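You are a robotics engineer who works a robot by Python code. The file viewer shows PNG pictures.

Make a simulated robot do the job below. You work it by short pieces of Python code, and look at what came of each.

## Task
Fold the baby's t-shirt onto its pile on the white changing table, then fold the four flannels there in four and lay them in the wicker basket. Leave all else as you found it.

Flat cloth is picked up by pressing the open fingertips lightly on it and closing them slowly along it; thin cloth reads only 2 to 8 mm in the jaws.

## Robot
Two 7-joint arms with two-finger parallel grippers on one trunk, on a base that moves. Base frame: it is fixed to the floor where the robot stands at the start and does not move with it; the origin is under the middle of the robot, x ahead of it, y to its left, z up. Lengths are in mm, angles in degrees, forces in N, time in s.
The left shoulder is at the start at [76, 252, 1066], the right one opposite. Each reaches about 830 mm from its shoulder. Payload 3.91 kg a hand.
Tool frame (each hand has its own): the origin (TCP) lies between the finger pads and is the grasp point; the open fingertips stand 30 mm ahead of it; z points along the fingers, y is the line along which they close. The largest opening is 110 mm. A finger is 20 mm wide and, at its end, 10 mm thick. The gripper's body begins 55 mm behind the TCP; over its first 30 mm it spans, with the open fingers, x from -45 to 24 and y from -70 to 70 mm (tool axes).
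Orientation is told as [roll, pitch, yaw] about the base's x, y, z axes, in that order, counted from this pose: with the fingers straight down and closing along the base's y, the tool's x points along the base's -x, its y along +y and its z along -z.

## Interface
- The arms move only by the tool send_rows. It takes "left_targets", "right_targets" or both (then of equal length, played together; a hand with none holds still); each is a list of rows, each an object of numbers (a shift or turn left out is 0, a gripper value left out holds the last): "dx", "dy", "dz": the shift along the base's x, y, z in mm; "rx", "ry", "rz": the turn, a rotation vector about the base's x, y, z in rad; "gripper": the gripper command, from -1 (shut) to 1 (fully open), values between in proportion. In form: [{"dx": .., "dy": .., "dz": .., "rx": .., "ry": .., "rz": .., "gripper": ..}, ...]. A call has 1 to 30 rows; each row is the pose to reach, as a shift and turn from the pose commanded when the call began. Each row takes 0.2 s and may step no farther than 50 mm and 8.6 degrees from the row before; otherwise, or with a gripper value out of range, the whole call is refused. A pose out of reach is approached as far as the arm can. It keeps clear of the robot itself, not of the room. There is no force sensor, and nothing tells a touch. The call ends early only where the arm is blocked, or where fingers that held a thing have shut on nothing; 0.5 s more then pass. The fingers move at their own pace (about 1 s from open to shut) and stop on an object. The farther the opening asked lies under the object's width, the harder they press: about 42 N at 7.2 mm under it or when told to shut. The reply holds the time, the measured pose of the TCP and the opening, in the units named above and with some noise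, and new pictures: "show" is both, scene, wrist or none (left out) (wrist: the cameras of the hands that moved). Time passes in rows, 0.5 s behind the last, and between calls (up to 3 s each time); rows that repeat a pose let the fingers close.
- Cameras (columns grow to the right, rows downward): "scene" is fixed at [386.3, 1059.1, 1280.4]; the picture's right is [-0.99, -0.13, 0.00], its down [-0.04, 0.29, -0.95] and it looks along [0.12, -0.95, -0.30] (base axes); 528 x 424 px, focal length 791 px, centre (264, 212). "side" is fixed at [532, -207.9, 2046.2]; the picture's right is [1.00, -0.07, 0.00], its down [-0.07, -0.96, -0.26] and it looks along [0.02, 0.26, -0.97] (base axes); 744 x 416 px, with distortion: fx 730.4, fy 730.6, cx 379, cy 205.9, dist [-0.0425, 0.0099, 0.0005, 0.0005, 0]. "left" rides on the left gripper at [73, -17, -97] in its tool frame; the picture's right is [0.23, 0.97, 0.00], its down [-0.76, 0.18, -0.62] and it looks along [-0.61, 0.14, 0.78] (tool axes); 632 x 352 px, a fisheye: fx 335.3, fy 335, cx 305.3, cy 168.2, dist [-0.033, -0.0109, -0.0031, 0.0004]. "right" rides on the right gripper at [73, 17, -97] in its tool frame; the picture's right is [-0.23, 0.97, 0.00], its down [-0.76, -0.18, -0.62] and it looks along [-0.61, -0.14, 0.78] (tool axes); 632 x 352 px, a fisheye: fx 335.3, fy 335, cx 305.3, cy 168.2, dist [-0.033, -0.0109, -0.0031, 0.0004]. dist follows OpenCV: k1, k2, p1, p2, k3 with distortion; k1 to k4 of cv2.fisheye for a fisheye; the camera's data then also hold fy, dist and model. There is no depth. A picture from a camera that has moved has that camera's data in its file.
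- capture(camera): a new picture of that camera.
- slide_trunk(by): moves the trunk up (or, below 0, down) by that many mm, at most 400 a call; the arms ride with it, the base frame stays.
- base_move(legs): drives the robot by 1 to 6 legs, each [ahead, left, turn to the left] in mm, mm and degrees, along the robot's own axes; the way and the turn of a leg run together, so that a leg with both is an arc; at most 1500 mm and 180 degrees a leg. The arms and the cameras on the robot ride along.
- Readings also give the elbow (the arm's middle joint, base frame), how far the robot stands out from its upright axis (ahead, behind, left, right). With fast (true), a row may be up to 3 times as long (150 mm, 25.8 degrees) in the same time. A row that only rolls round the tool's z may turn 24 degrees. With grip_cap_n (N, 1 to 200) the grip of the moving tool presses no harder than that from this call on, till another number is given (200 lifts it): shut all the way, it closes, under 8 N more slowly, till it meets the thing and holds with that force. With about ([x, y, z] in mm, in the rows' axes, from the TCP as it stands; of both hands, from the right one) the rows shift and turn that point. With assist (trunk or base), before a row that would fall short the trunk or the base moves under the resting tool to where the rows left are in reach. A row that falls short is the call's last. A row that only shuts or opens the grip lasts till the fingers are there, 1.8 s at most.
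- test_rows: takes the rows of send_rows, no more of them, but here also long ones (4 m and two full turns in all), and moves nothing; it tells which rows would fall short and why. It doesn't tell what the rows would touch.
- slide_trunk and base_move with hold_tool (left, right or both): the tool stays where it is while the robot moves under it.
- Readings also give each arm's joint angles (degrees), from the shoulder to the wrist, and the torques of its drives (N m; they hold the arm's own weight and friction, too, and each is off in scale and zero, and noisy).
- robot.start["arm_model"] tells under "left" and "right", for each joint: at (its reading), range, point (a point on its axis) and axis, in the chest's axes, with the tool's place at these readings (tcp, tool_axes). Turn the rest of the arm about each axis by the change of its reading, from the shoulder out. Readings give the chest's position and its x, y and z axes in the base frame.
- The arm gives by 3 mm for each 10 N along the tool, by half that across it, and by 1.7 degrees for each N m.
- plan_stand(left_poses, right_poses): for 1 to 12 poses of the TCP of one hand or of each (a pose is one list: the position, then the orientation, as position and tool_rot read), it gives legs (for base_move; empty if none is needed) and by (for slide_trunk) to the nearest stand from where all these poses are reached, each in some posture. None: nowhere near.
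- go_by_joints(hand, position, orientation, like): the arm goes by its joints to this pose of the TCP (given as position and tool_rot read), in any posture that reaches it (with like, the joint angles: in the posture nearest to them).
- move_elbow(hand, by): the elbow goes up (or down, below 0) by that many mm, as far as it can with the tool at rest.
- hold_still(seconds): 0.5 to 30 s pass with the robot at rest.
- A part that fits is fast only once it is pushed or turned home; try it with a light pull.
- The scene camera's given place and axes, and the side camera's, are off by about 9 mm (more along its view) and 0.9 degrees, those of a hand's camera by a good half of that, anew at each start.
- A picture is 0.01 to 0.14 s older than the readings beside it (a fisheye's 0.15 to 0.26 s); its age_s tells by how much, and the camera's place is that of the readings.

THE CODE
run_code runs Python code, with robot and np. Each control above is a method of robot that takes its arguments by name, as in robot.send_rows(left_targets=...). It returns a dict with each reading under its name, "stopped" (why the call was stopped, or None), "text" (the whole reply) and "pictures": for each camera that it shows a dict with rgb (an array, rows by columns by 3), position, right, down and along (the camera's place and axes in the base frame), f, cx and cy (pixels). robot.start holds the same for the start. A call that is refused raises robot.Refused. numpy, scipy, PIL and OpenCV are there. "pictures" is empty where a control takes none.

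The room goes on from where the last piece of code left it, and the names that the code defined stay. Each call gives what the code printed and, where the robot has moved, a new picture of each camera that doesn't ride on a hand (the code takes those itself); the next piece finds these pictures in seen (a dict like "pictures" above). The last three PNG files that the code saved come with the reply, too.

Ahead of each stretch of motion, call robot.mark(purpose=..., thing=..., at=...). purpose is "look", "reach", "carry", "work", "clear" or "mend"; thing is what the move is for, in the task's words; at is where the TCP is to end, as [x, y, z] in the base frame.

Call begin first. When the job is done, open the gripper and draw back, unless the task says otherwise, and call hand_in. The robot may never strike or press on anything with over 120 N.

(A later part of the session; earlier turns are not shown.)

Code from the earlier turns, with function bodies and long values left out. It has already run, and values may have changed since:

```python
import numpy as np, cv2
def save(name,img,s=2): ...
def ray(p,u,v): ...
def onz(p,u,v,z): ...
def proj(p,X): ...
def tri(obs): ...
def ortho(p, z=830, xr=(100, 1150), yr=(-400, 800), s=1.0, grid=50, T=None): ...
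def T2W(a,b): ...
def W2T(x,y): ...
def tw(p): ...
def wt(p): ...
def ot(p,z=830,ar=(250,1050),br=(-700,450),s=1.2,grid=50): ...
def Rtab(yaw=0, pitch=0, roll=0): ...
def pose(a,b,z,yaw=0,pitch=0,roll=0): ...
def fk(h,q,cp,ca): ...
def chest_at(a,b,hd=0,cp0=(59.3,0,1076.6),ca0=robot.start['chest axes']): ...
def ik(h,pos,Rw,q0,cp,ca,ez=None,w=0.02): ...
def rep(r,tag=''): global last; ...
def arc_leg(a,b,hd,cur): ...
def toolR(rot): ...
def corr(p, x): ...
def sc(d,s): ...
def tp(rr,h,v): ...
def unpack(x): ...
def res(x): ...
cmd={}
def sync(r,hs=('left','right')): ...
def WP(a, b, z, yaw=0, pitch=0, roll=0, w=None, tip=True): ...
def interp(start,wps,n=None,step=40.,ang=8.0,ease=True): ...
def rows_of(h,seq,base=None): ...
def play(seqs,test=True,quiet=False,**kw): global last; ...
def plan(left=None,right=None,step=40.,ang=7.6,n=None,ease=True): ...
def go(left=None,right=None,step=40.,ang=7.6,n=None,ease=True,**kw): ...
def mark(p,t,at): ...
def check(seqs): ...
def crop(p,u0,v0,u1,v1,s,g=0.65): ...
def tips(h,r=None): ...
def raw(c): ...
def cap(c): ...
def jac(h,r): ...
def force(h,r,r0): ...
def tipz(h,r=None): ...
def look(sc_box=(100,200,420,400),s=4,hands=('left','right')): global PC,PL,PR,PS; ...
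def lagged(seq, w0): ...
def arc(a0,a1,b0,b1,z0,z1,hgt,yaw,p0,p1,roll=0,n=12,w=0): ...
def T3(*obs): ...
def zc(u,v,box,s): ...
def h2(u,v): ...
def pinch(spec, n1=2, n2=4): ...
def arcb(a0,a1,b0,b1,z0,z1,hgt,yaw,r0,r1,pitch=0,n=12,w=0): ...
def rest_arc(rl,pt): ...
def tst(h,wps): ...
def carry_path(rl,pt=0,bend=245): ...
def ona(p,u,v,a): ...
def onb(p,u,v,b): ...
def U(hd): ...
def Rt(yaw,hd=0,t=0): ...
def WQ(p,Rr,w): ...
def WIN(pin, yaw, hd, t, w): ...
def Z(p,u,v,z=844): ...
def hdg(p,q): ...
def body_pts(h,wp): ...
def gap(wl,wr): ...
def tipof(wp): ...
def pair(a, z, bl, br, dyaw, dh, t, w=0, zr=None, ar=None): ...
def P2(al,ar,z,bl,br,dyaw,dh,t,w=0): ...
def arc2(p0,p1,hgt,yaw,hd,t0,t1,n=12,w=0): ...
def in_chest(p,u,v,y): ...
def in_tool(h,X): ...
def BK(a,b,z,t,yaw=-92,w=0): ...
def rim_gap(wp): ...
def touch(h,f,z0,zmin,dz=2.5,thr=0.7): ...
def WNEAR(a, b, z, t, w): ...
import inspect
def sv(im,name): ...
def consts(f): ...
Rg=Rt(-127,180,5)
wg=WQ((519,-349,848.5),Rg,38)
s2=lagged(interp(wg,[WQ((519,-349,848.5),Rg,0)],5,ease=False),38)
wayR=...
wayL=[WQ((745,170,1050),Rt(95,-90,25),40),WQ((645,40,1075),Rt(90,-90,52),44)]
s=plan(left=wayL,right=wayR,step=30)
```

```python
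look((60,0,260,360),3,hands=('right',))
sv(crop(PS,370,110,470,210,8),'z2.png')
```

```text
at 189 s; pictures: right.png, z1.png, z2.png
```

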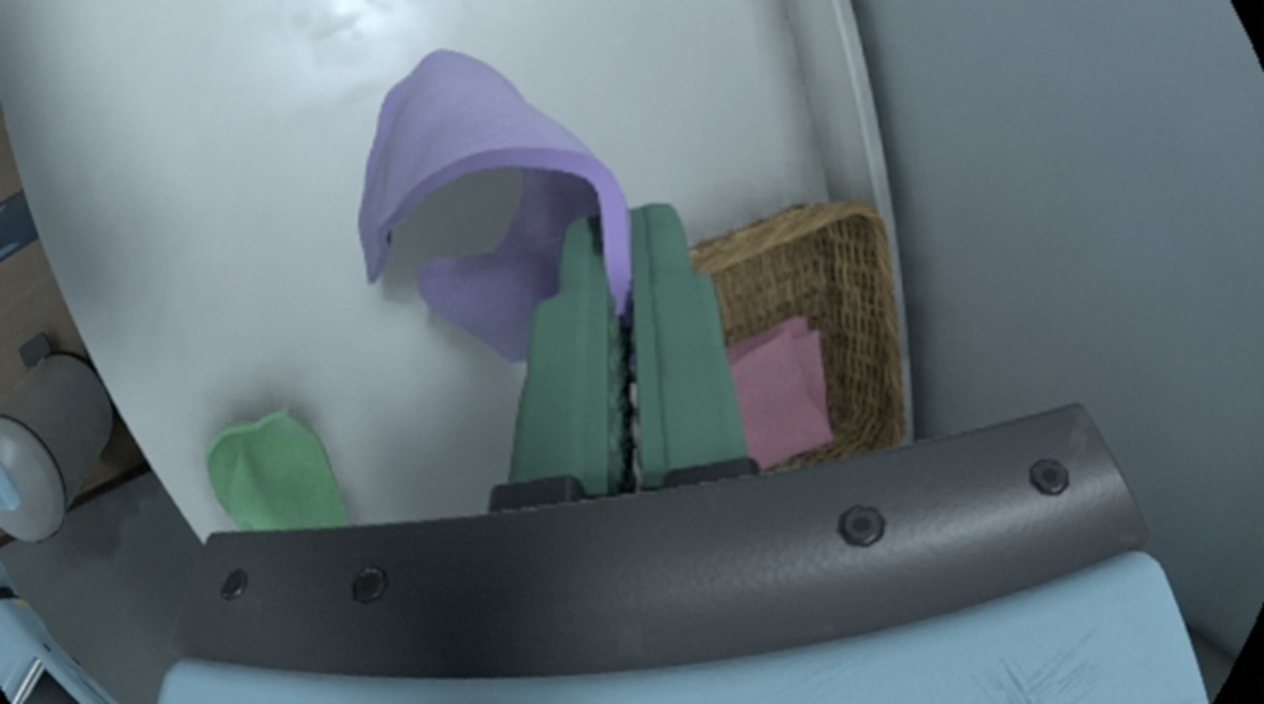

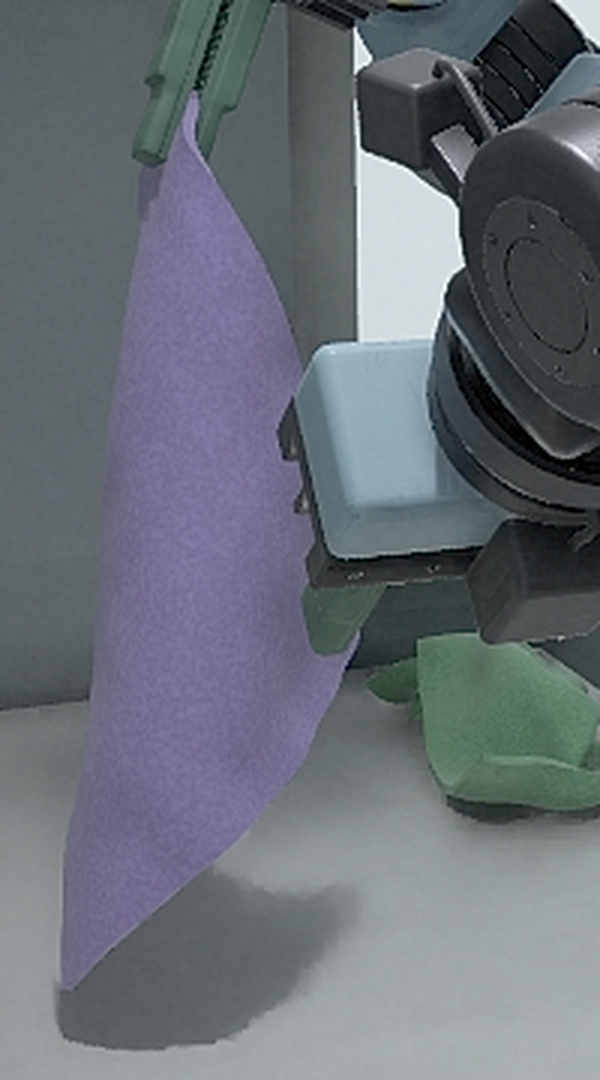

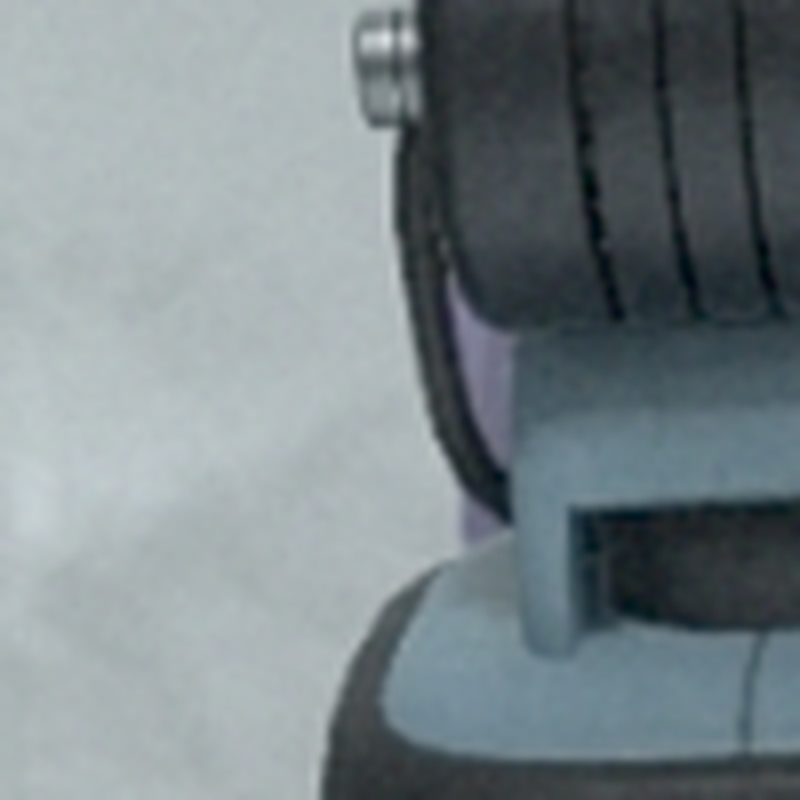

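```python
box=(60,0,260,360)
K=T3((PC,*zc(359,633,box,3)),(PR,*h2(372,281)))
Bt=T3((PC,*zc(66,988,box,3)),(PR,*h2(441,50)))
print(K,Bt, np.linalg.norm(K-np.array([650,-215,1178])))
for u,v,z in [(360,220,945),(366,170,930),(385,100,905),(383,235,1000),(400,205,1040),(450,170,1100),(515,360,965),(420,290,930),(428,262,920)]:
    print((u,v),np.round(Z(PR,u,v,z)))
sv(ot(PR,965,(520,760),(-340,-100),4,20),'z2.png')
```

```text
[ 572.6 -242.9  977.3] [5.8, 5.8]
[ 689.2 -146.7  875.3] [26.8, 26.8]
[ 572.62769316 -242.91807968  977.34400574] [ 689.20752534 -146.71081435  875.29551024] 216.86106398434103
(360, 220) [ 582. -217.  945.]
(366, 170) [ 594. -194.  930.]
(385, 100) [ 618. -160.  905.]
(383, 235) [ 593. -221. 1000.]
(400, 205) [ 606. -206. 1040.]
(450, 170) [ 625. -194. 1100.]
(515, 360) [ 633. -321.  965.]
(420, 290) [ 598. -271.  930.]
(428, 262) [ 609. -260.  920.]
at 189 s; pictures: z2.png
```

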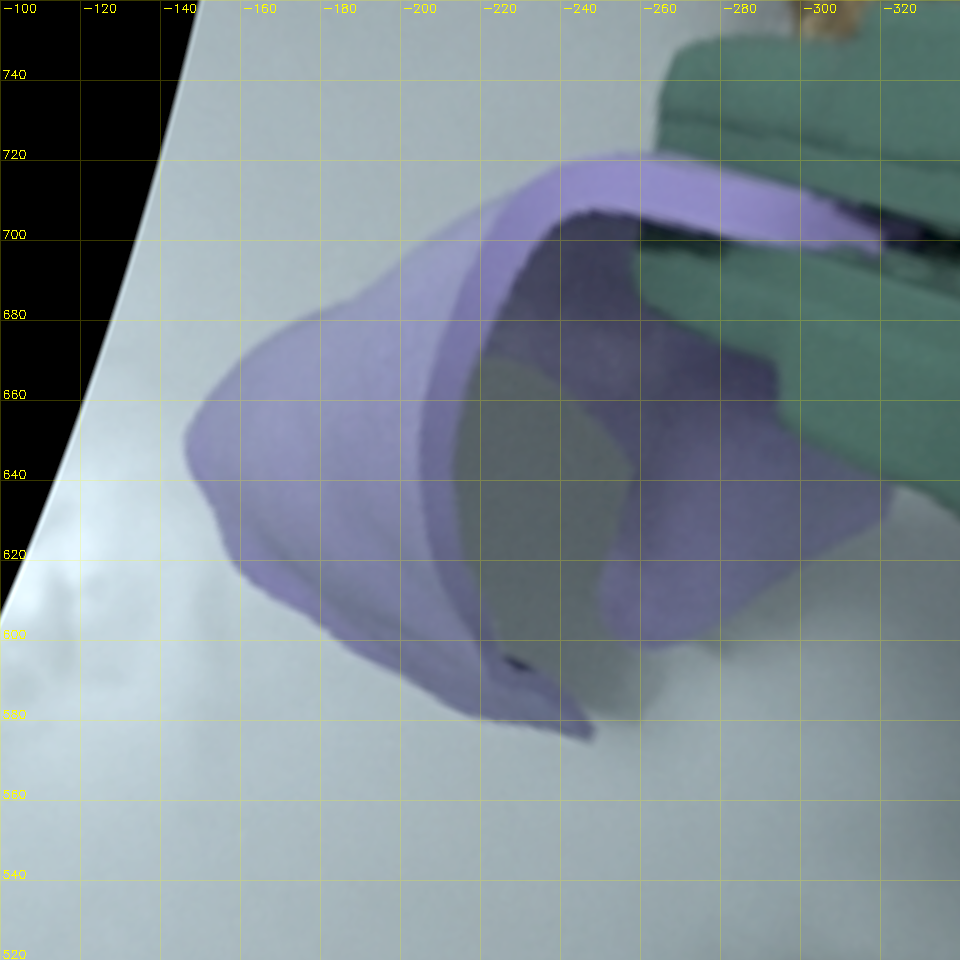

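```python
for hd,t,z in [(-20,12,1165),(-50,14,1165),(-80,12,1165),(0,0,1165),(-50,22,1165)]:
    wayR=[WQ((650,-215,1172),Rt(-150,0,20),0),WQ((650,-210,z),Rt(-222,hd,t),0)]
    print(hd,t,z); check(plan(right=wayR,ang=8))
for p,hd in [((680,-135,975),-70),((700,-150,975),-60),((650,-120,975),-80)]:
    tst('left',[WQ(p,Rt(180+hd,hd,60),40)])
    print(gap(WQ(p,Rt(180+hd,hd,60),40),WQ((650,-210,1165),Rt(-222,-50,14),0)))
```

```text
-20 12 1165
right 17 err 0.0 q [168, 45, -96, 95, -66, 110, 97] elbow b -473.0 -421.0 z 1192.0 end [ 445. -421. 1247.]
every row is in reach
-50 14 1165
right 17 err 0.0 q [168, 41, -98, 93, -67, 114, 97] elbow b -473.0 -402.0 z 1192.0 end [ 453. -402. 1258.]
every row is in reach
-80 12 1165
right 17 err 11.1 q [169, 38, -103, 89, -63, 114, 94] elbow b -473.0 -388.0 z 1192.0 end [ 458. -388. 1266.]
right hand would fall short: row 17 (row 17: joint 1, 6 at its end (1 is at the shoulder); short by 1.0 mm and 3.0 degrees; another posture of the arm reaches the last pose; with assist the robot looks for a place from which the rows are in reach)
0 0 1165
right 17 err 0.0 q [166, 42, -98, 85, -58, 114, 93] elbow b -473.0 -408.0 z 1192.0 end [ 457. -408. 1247.]
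every row is in reach
-50 22 1165
right 17 err 2.0 q [169, 40, -98, 98, -73, 114, 99] elbow b -473.0 -398.0 z 1192.0 end [ 452. -398. 1263.]
every row is in reach
left every row is in reach
129.56874555251034
left every row is in reach
114.2975119297671
left every row is in reach
139.70416548239243
at 193 s; pictures: scene, side
```

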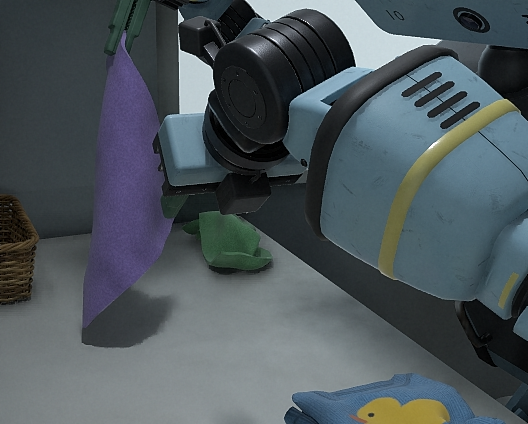

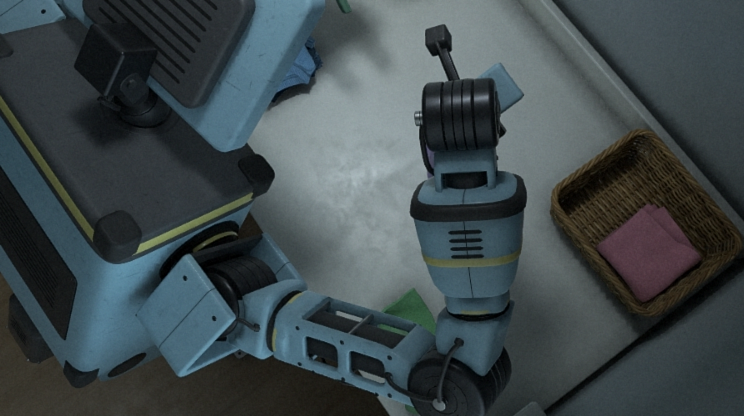

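```python
wayR=[WQ((650,-215,1174),Rt(-150,0,20),0),WQ((650,-210,1168),Rt(-220,-40,13),0)]
wayL=[WQ((642,-35,1018),Rt(110,-70,64),44)]
s=plan(left=wayL,right=wayR,ang=7.6)
mark('reach','purple flannel',wayL[-1])
r=play(s)
robot.hold_still(seconds=1.0)
look((0,0,300,360),2.6)
```

```text
t=196.3 stop=None
  left: T[632.8, -9.9, 1031.4] w=44.5 q=[120, 31, -79, 119, -107, 38, 23] el=[516, 449, 1061] tq=[22.07, 0.43, 10.2, 0.22, -0.36, -0.48]
  right: T[645.1, -205.2, 1197.5] w=3.0 q=[167, 42, -96, 94, -68, 113, 95] el=[452, -409, 1253] tq=[12.58, -3.13, 5.56, -3.7, -0.21, -0.01]
at 198 s; pictures: scene, side, left.png, right.png, z1.png
```

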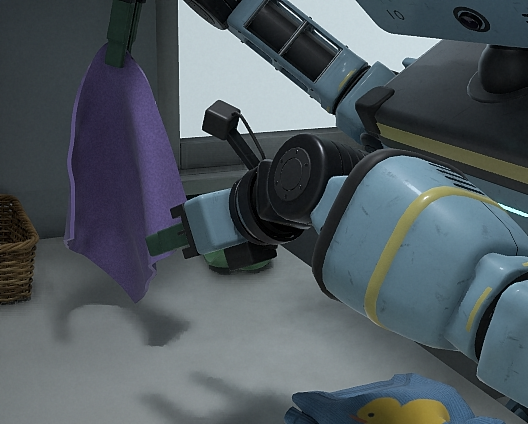

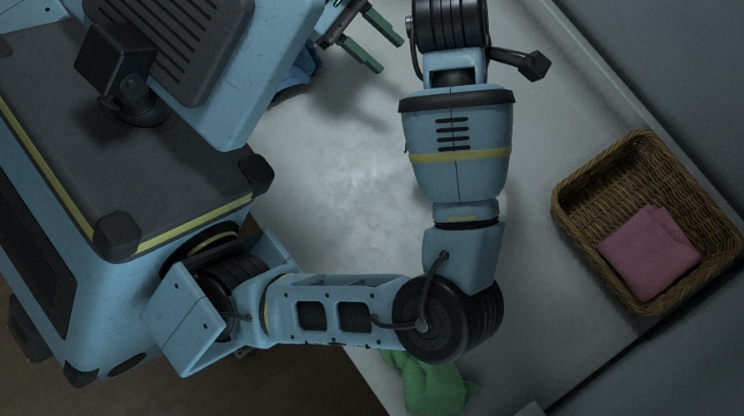

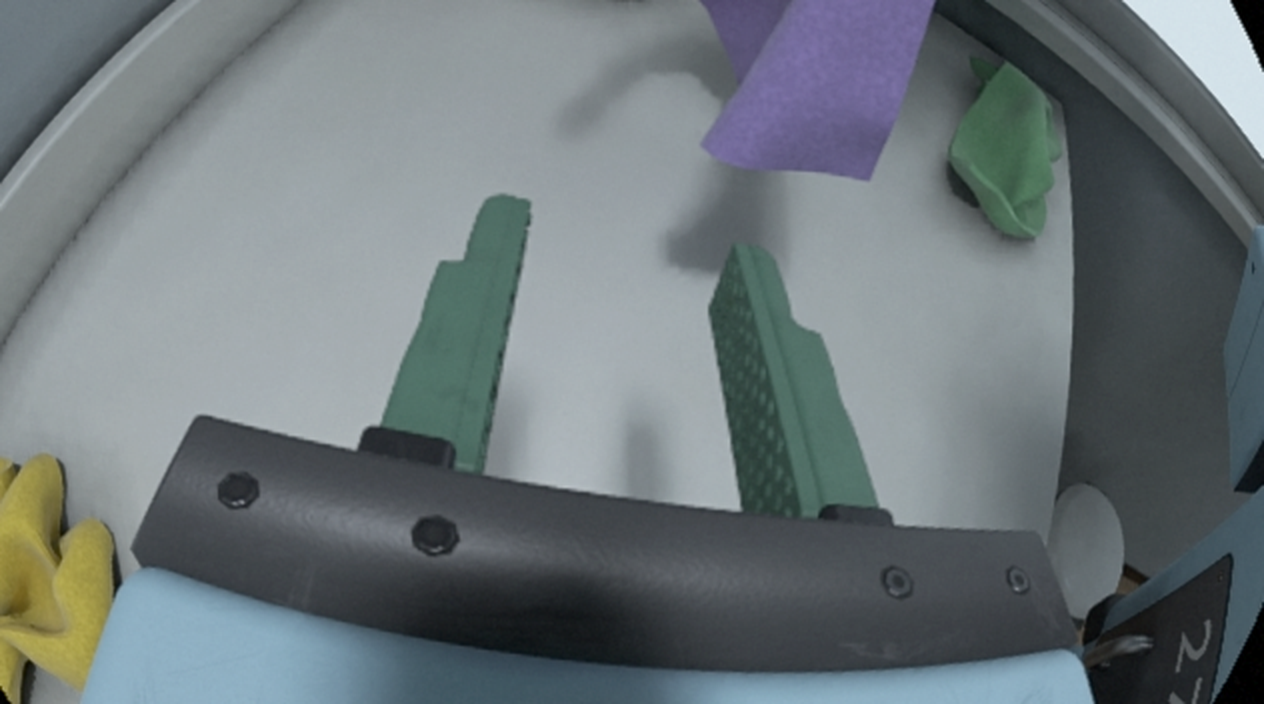

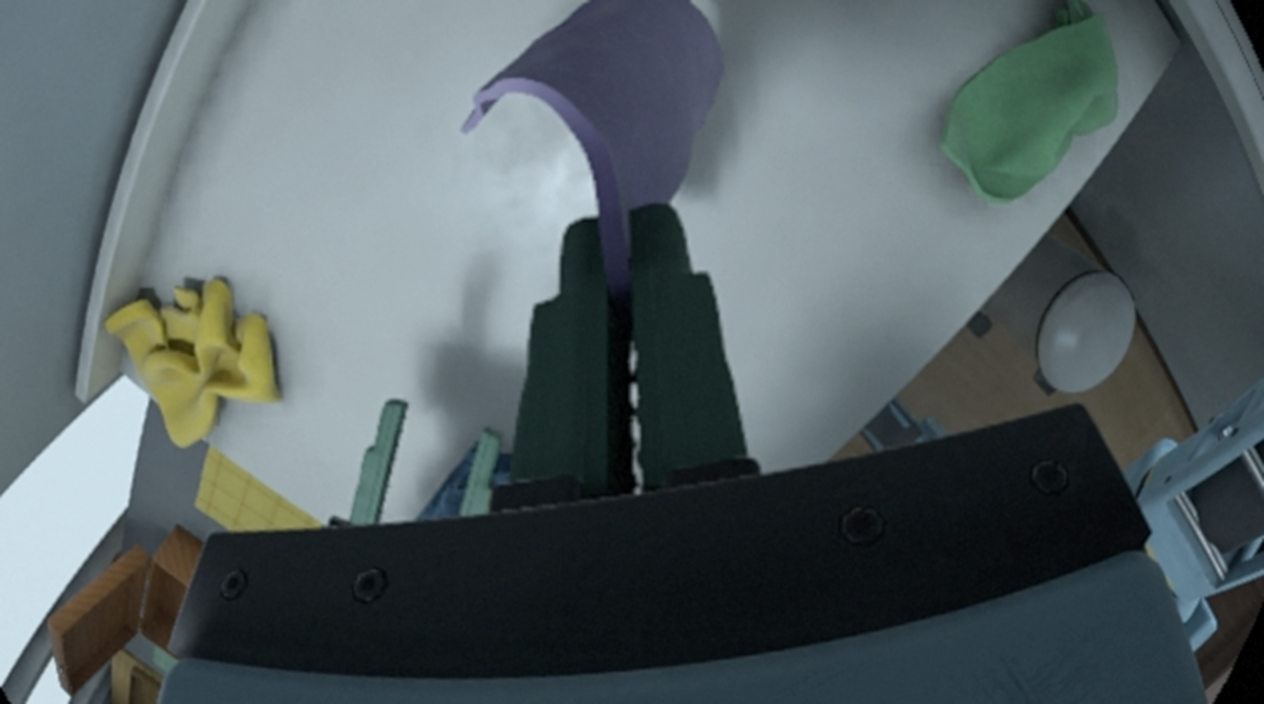

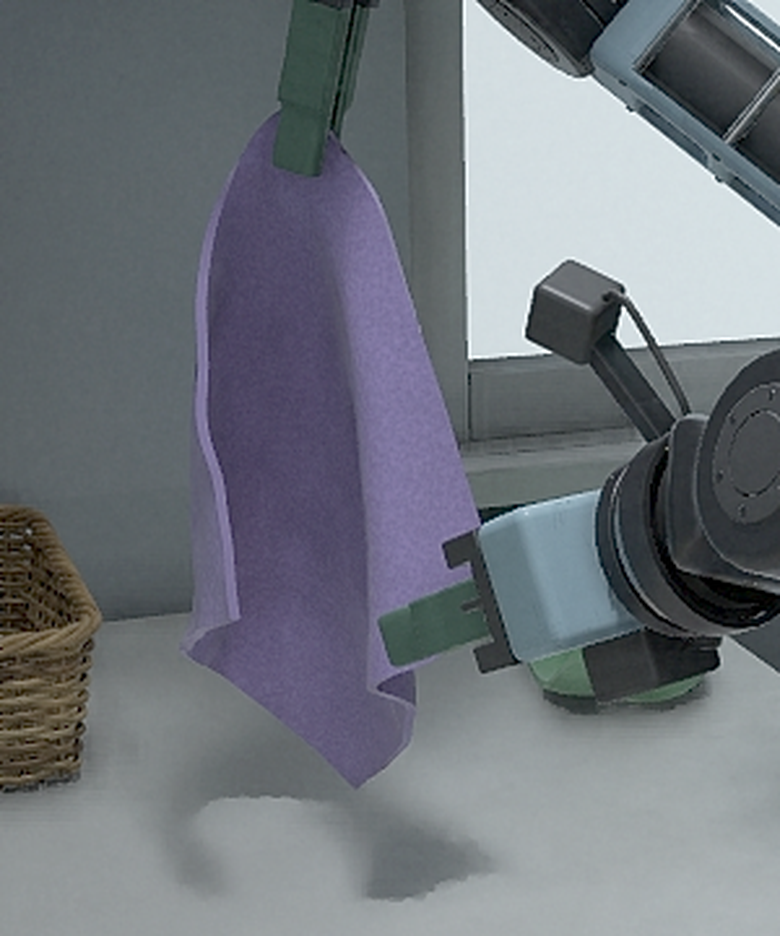

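```python
look((30,120,200,320),5)
sv(crop(PR,200,0,340,100,8),'right.png')
```

```text
at 201 s; pictures: left.png, z1.png, right.png
```

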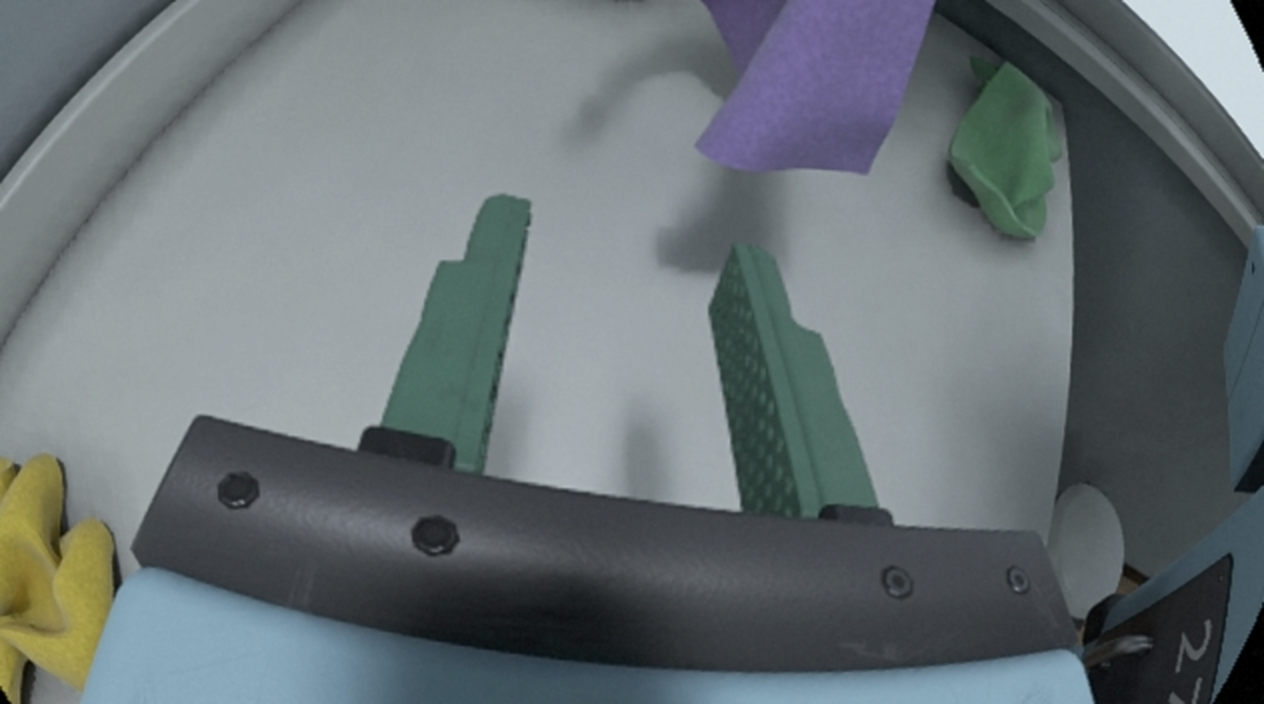

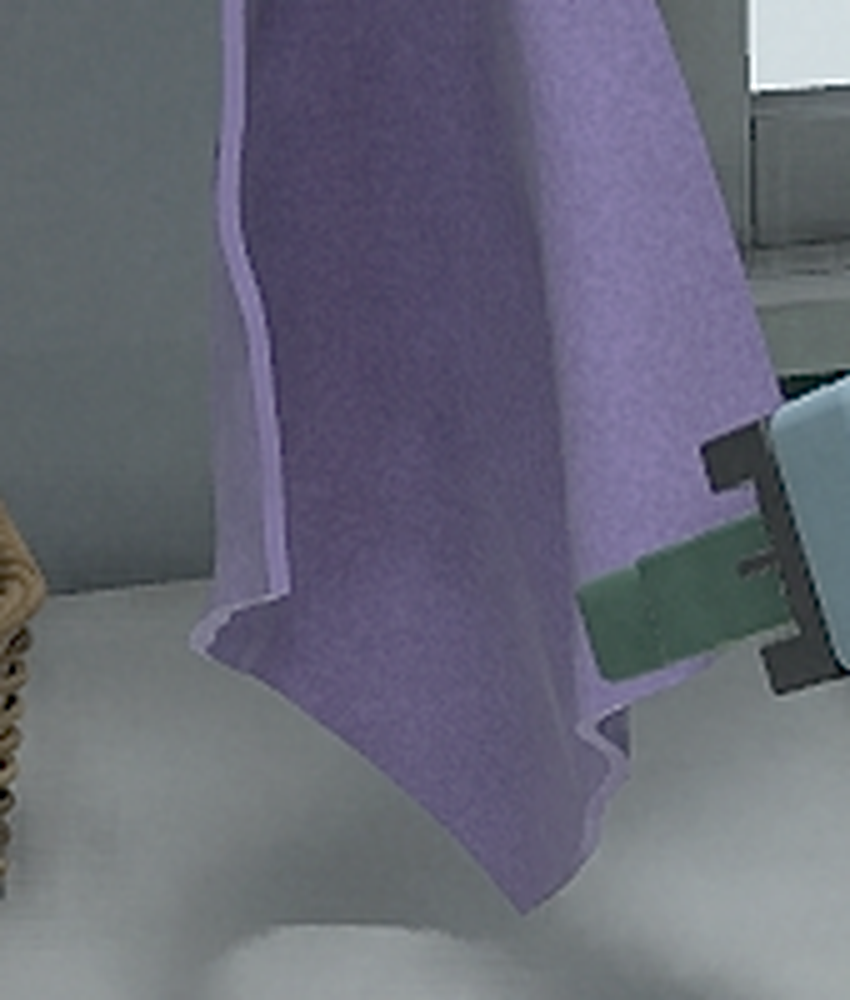

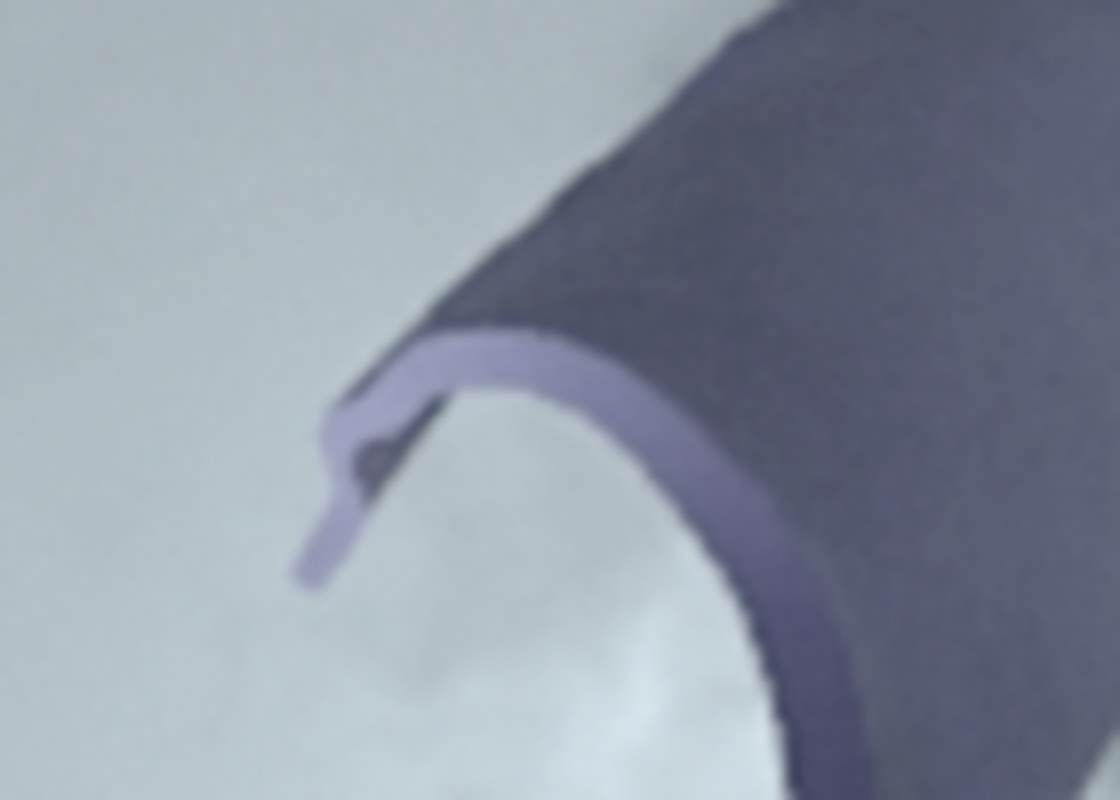

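```python
box=(30,120,200,320); rb=(200,0,340,100)
K=T3((PC,*zc(277,594,box,5)),(PR,*zc(308,583,rb,8)))
print(K, np.linalg.norm(K-tipof(cmd['right'])))
# upper edge kink
print(T3((PC,*zc(230,240,box,5)),(PR,*zc(338,430,rb,8))))
print(T3((PC,*zc(258,330,box,5)),(PR,*zc(345,490,rb,8))))
# lower edge points: on right cam silhouette
for uv in [(400,460),(450,380),(520,250),(640,130)]:
    print([np.round(onz(PR,*zc(*uv,rb,8),z)) for z in (955,940,925)])
for uv in [(240,608),(200,640)]:
    print([np.round(onb(PC,*zc(*uv,box,5),b)) for b in (-170,-190,-210,-230,-250)])
sv(ot(PR,960,(560,800),(-340,-100),4,20),'z2.png')
```

```text
[ 707.5 -153.6  986.3] [1.6, 1.6]
[ 707.54193457 -153.58133733  986.32103511] 198.74955600721412
[ 706.4 -189.1 1058.4] [1.3, 1.3]
[ 706.44530932 -189.05774662 1058.4204242 ]
[ 703.9 -179.7 1039.7] [2.1, 2.1]
[ 703.91242378 -179.67231487 1039.73918791]
[array([694., 230., 955.]), array([693., 234., 940.]), array([693., 238., 925.])]
[array([701., 220., 955.]), array([701., 223., 940.]), array([701., 226., 925.])]
[array([714., 204., 955.]), array([714., 207., 940.]), array([714., 209., 925.])]
[array([722., 183., 955.]), array([723., 185., 940.]), array([724., 187., 925.])]
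[array([ 711., -170.,  978.]), array([ 707., -190.,  971.]), array([ 703., -210.,  964.]), array([ 700., -230.,  957.]), array([ 696., -250.,  950.])]
[array([ 720., -170.,  972.]), array([ 717., -190.,  965.]), array([ 713., -210.,  957.]), array([ 710., -230.,  950.]), array([ 706., -250.,  943.])]
at 201 s; pictures: z2.png
```

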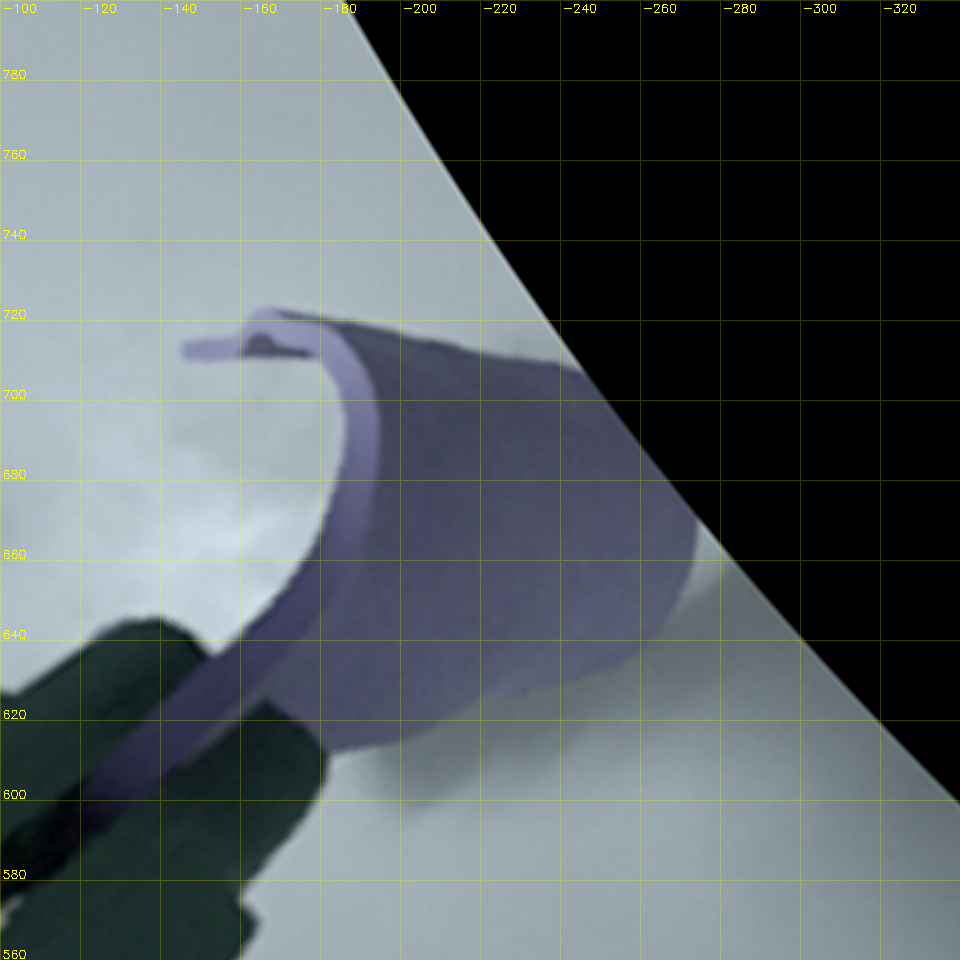

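```python
Rg=Rt(91,-89,84)
wg=WQ((707,-179,992),Rg,40)
wayL=[WQ((700,-95,1004),Rt(95,-85,80),44),WQ((706.5,-135,997),Rg,42),wg]
s=plan(left=wayL,step=25)
check(s); print(gap(wg,cmd['right']))
s2=lagged(interp(wg,[WQ((707,-179,992),Rg,0)],4,ease=False),40)
mark('reach','purple flannel',wg)
r=play({'left':s['left']+s2})
look((30,20,230,320),3.2)
```

```text
left 7 err 0.0 q [97, 2, -62, 76, -69, 37, -50] elbow b 286.0 441.0 z 935.0 end [533. 286. 938.]
every row is in reach
155.36665917148602
 t=206.1 stop=None
  left: T[706.3, -149.6, 994.9] w=2.7 q=[98, 3, -65, 76, -66, 35, -52] el=[535, 290, 946] tq=[25.56, -2.66, 8.74, 4.49, 0.5, -0.45]
  right: T[644.9, -205.3, 1197.4] w=3.0 q=[167, 42, -96, 94, -68, 113, 95] el=[452, -409, 1254] tq=[13.22, -3.84, 5.59, -3.66, -0.26, 0.06]
at 206 s; pictures: scene, side, left.png, right.png, z1.png
```

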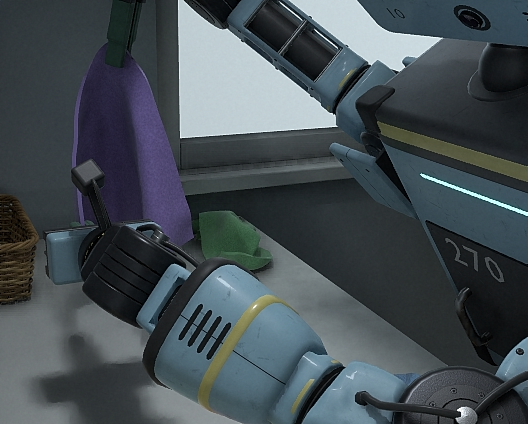

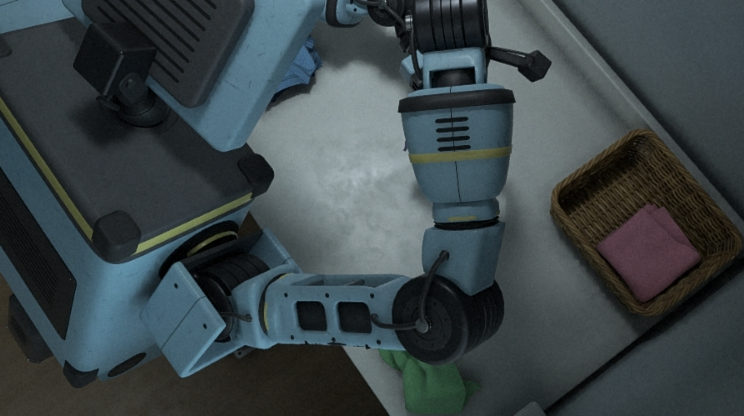

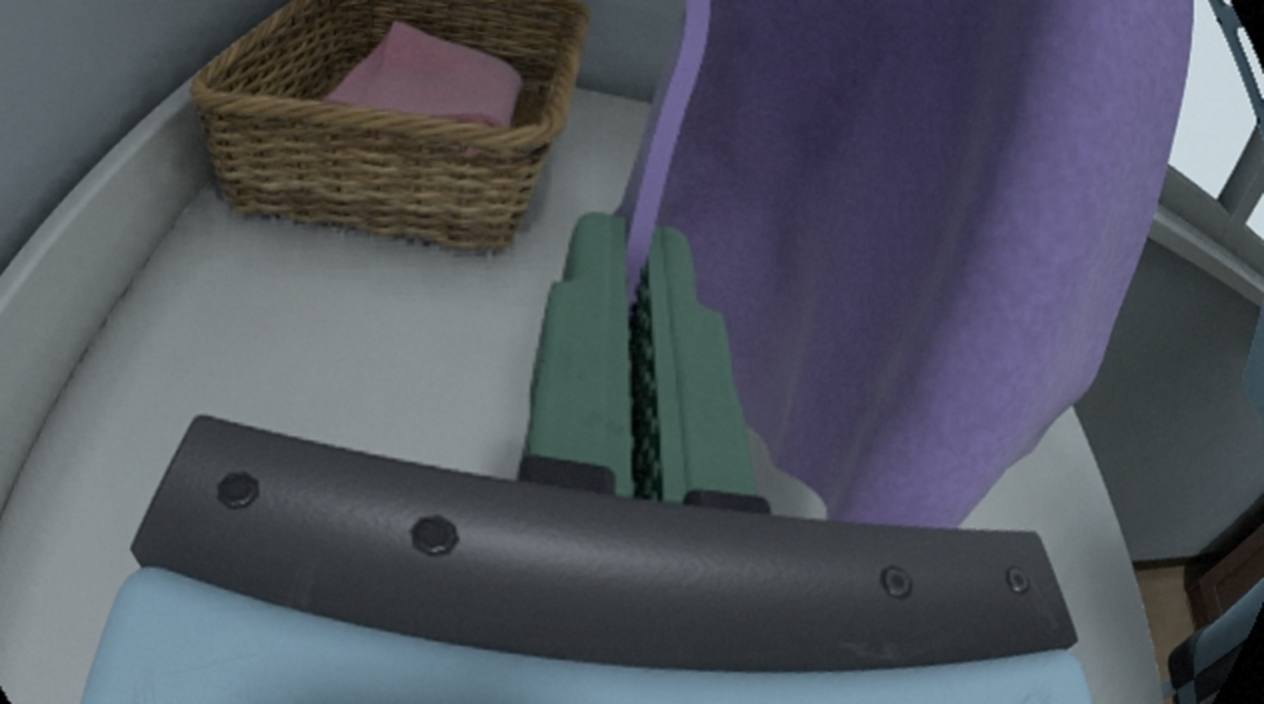

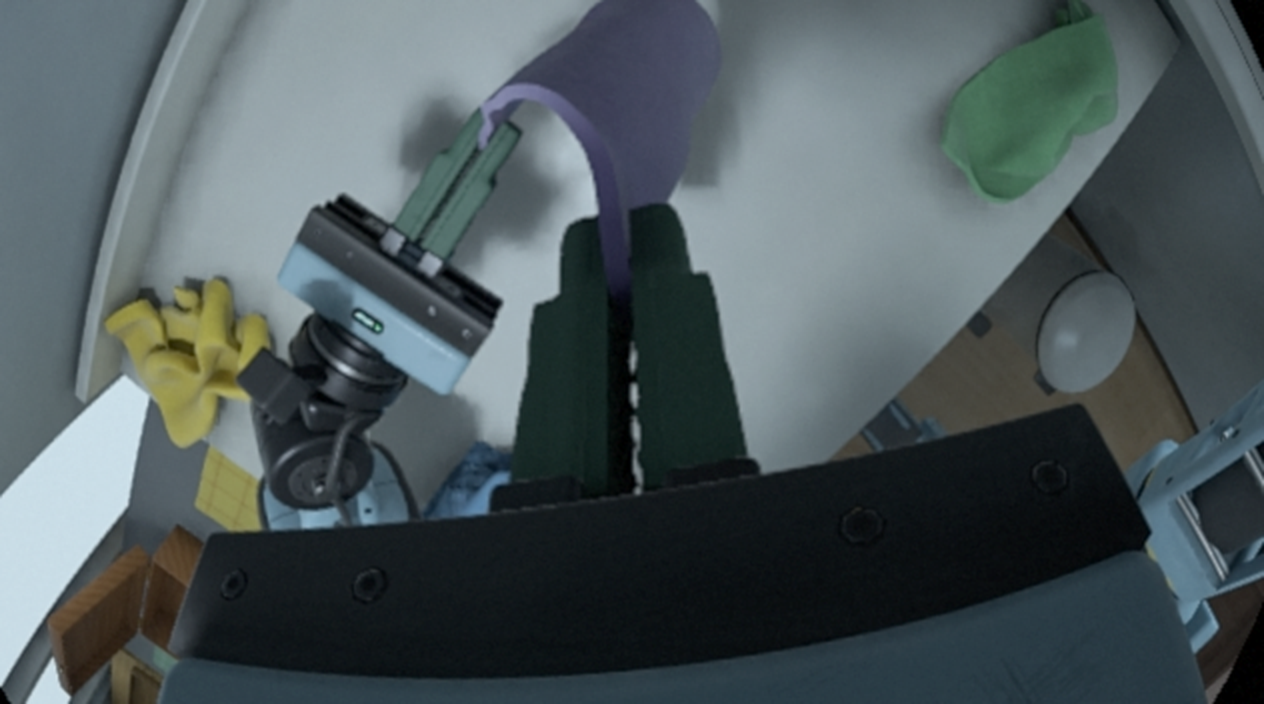

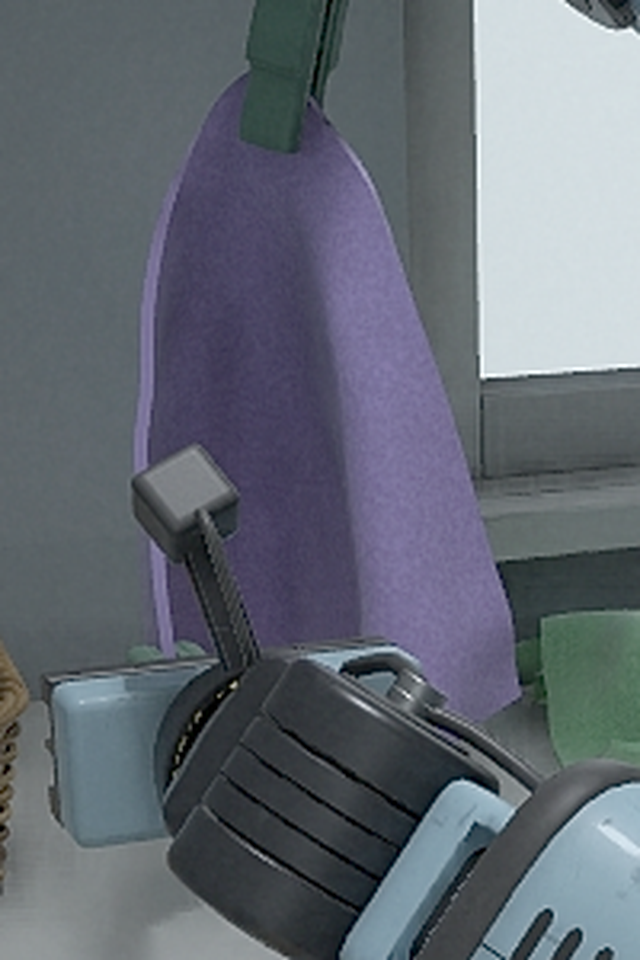

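```python
PS=cap('side'); PC=cap('scene'); PR=cap('right')
sv(crop(PS,240,0,380,110,7),'z1.png')
sv(crop(PC,240,300,528,424,4),'z2.png')
sv(crop(PR,180,190,300,280,8),'z3.png')
print(r['text'][:1500])
```

```text
clock: 206.1
left_position: [680.4, 241.5, 994.9]
left_tool_rot: [-1.8, 84.2, 120.8]
left_gripper_width: 2.7
left_joint angles: [98.4, 2.6, -64.7, 76.3, -65.5, 34.9, -51.8]
left_joint torques: [25.56, -2.66, 8.74, 4.49, 0.5, -0.45, 0.02]
left_elbow: [305.0, 526.9, 945.8]
right_position: [657.1, 161.9, 1197.4]
right_tool_rot: [-0.1, 13.1, 171.6]
right_gripper_width: 3.0
right_joint angles: [167.0, 42.2, -95.7, 94.0, -67.8, 113.0, 94.8]
right_joint torques: [13.22, -3.84, 5.59, -3.66, -0.26, 0.06, 0.13]
right_elbow: [599.0, -113.0, 1254.0]
left joints allow a turn about the tool's z of: [120.0, -300.0]
trunk travel left (down, up): [-329.0, 186.0]
robot x, y, heading: [122.6, 108.4, 34.6]
stands out: [600.0, 310.0, 320.0, 520.0]
chest position: [171.1, 143.2, 1077.7]
chest axes: [[0.699, 0.4811, -0.5291], [-0.567, 0.8237, 0.0], [0.4358, 0.3, 0.8486]]
at 206 s; pictures: z1.png, z2.png, z3.png
```

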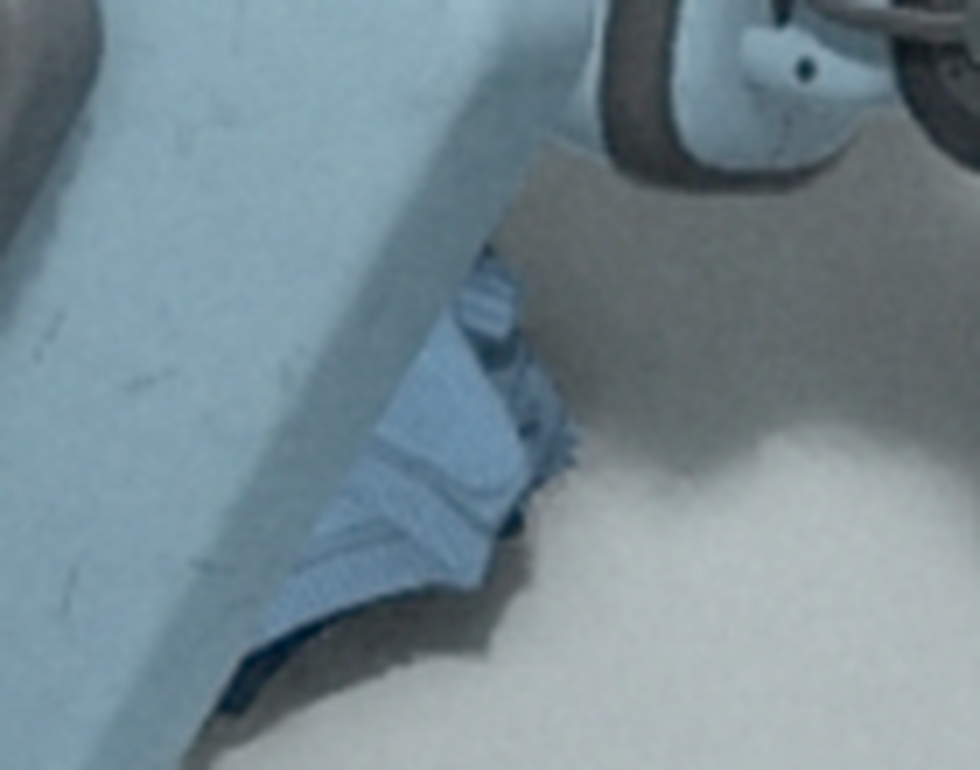

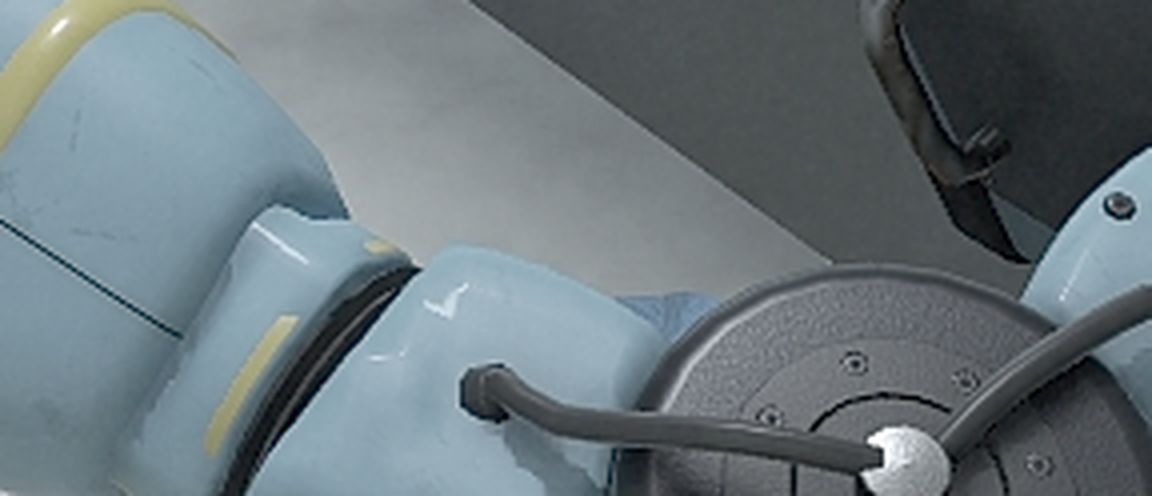

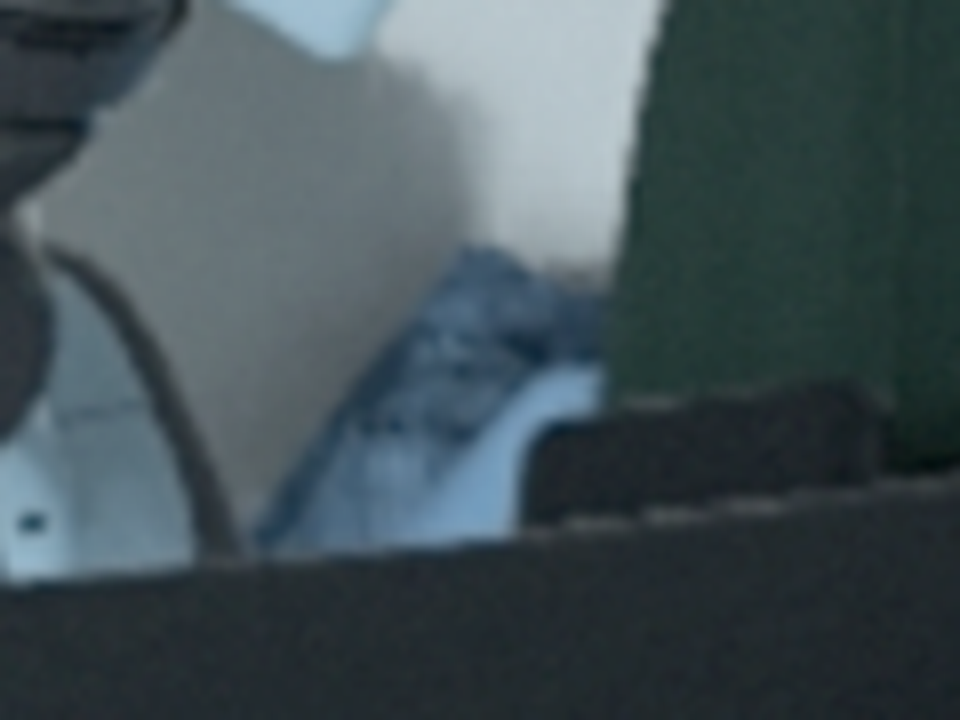

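```python
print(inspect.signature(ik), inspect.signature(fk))
import dis,io
b=io.StringIO(); dis.dis(check,file=b); t=b.getvalue()
print('\n'.join(l for l in t.split('\n') if any(k in l for k in ('LOAD_','STORE_','CALL','UNPACK')))[:5000])
```

```text
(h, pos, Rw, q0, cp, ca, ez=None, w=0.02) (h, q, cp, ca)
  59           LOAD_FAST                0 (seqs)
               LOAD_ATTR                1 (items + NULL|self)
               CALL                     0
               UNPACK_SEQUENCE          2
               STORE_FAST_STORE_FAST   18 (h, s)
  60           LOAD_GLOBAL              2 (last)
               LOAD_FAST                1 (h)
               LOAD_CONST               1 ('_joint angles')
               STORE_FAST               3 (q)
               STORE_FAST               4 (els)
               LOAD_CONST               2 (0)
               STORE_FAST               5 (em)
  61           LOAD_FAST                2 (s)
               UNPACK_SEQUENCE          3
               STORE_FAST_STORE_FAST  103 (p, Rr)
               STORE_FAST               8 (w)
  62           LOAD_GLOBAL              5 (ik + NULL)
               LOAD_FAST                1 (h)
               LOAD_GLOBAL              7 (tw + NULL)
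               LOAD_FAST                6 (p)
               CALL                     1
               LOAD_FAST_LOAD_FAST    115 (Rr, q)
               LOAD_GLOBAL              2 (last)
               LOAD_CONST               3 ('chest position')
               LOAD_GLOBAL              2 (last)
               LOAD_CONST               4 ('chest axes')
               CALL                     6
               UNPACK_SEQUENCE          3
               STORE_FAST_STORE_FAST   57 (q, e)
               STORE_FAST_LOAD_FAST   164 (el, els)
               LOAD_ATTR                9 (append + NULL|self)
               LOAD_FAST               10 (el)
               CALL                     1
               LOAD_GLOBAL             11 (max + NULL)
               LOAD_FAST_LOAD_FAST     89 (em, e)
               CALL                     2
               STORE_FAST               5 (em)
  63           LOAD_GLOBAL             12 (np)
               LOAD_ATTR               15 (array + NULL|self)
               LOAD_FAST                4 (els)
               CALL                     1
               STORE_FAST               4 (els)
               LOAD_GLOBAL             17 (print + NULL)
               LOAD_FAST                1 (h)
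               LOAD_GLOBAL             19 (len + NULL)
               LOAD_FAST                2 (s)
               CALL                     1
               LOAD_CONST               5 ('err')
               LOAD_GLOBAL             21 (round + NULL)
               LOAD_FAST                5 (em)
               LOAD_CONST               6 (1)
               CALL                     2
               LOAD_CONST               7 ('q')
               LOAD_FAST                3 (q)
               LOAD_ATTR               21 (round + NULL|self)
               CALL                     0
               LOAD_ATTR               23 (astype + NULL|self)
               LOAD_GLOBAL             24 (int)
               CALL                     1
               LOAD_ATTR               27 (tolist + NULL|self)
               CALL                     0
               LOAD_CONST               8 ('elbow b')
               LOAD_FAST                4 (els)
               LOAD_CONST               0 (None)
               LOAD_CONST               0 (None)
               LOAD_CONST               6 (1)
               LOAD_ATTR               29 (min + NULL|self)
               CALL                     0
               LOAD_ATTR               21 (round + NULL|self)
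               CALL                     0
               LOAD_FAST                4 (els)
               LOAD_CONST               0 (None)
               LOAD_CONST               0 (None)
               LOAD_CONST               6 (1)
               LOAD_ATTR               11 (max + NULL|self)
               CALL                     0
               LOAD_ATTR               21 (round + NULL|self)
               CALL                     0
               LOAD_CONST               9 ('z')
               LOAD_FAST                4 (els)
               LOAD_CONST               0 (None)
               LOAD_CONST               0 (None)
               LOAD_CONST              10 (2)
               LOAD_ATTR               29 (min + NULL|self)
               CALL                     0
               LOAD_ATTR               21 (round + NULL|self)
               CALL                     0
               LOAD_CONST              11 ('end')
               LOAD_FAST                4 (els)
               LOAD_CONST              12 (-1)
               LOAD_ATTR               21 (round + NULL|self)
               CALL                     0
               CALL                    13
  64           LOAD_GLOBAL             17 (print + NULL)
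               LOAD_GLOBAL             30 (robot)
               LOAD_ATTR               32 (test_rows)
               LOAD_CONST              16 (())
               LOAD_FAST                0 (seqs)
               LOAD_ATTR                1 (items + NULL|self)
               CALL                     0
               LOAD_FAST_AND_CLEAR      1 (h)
at 206 s; pictures: none, as the robot has not moved
```

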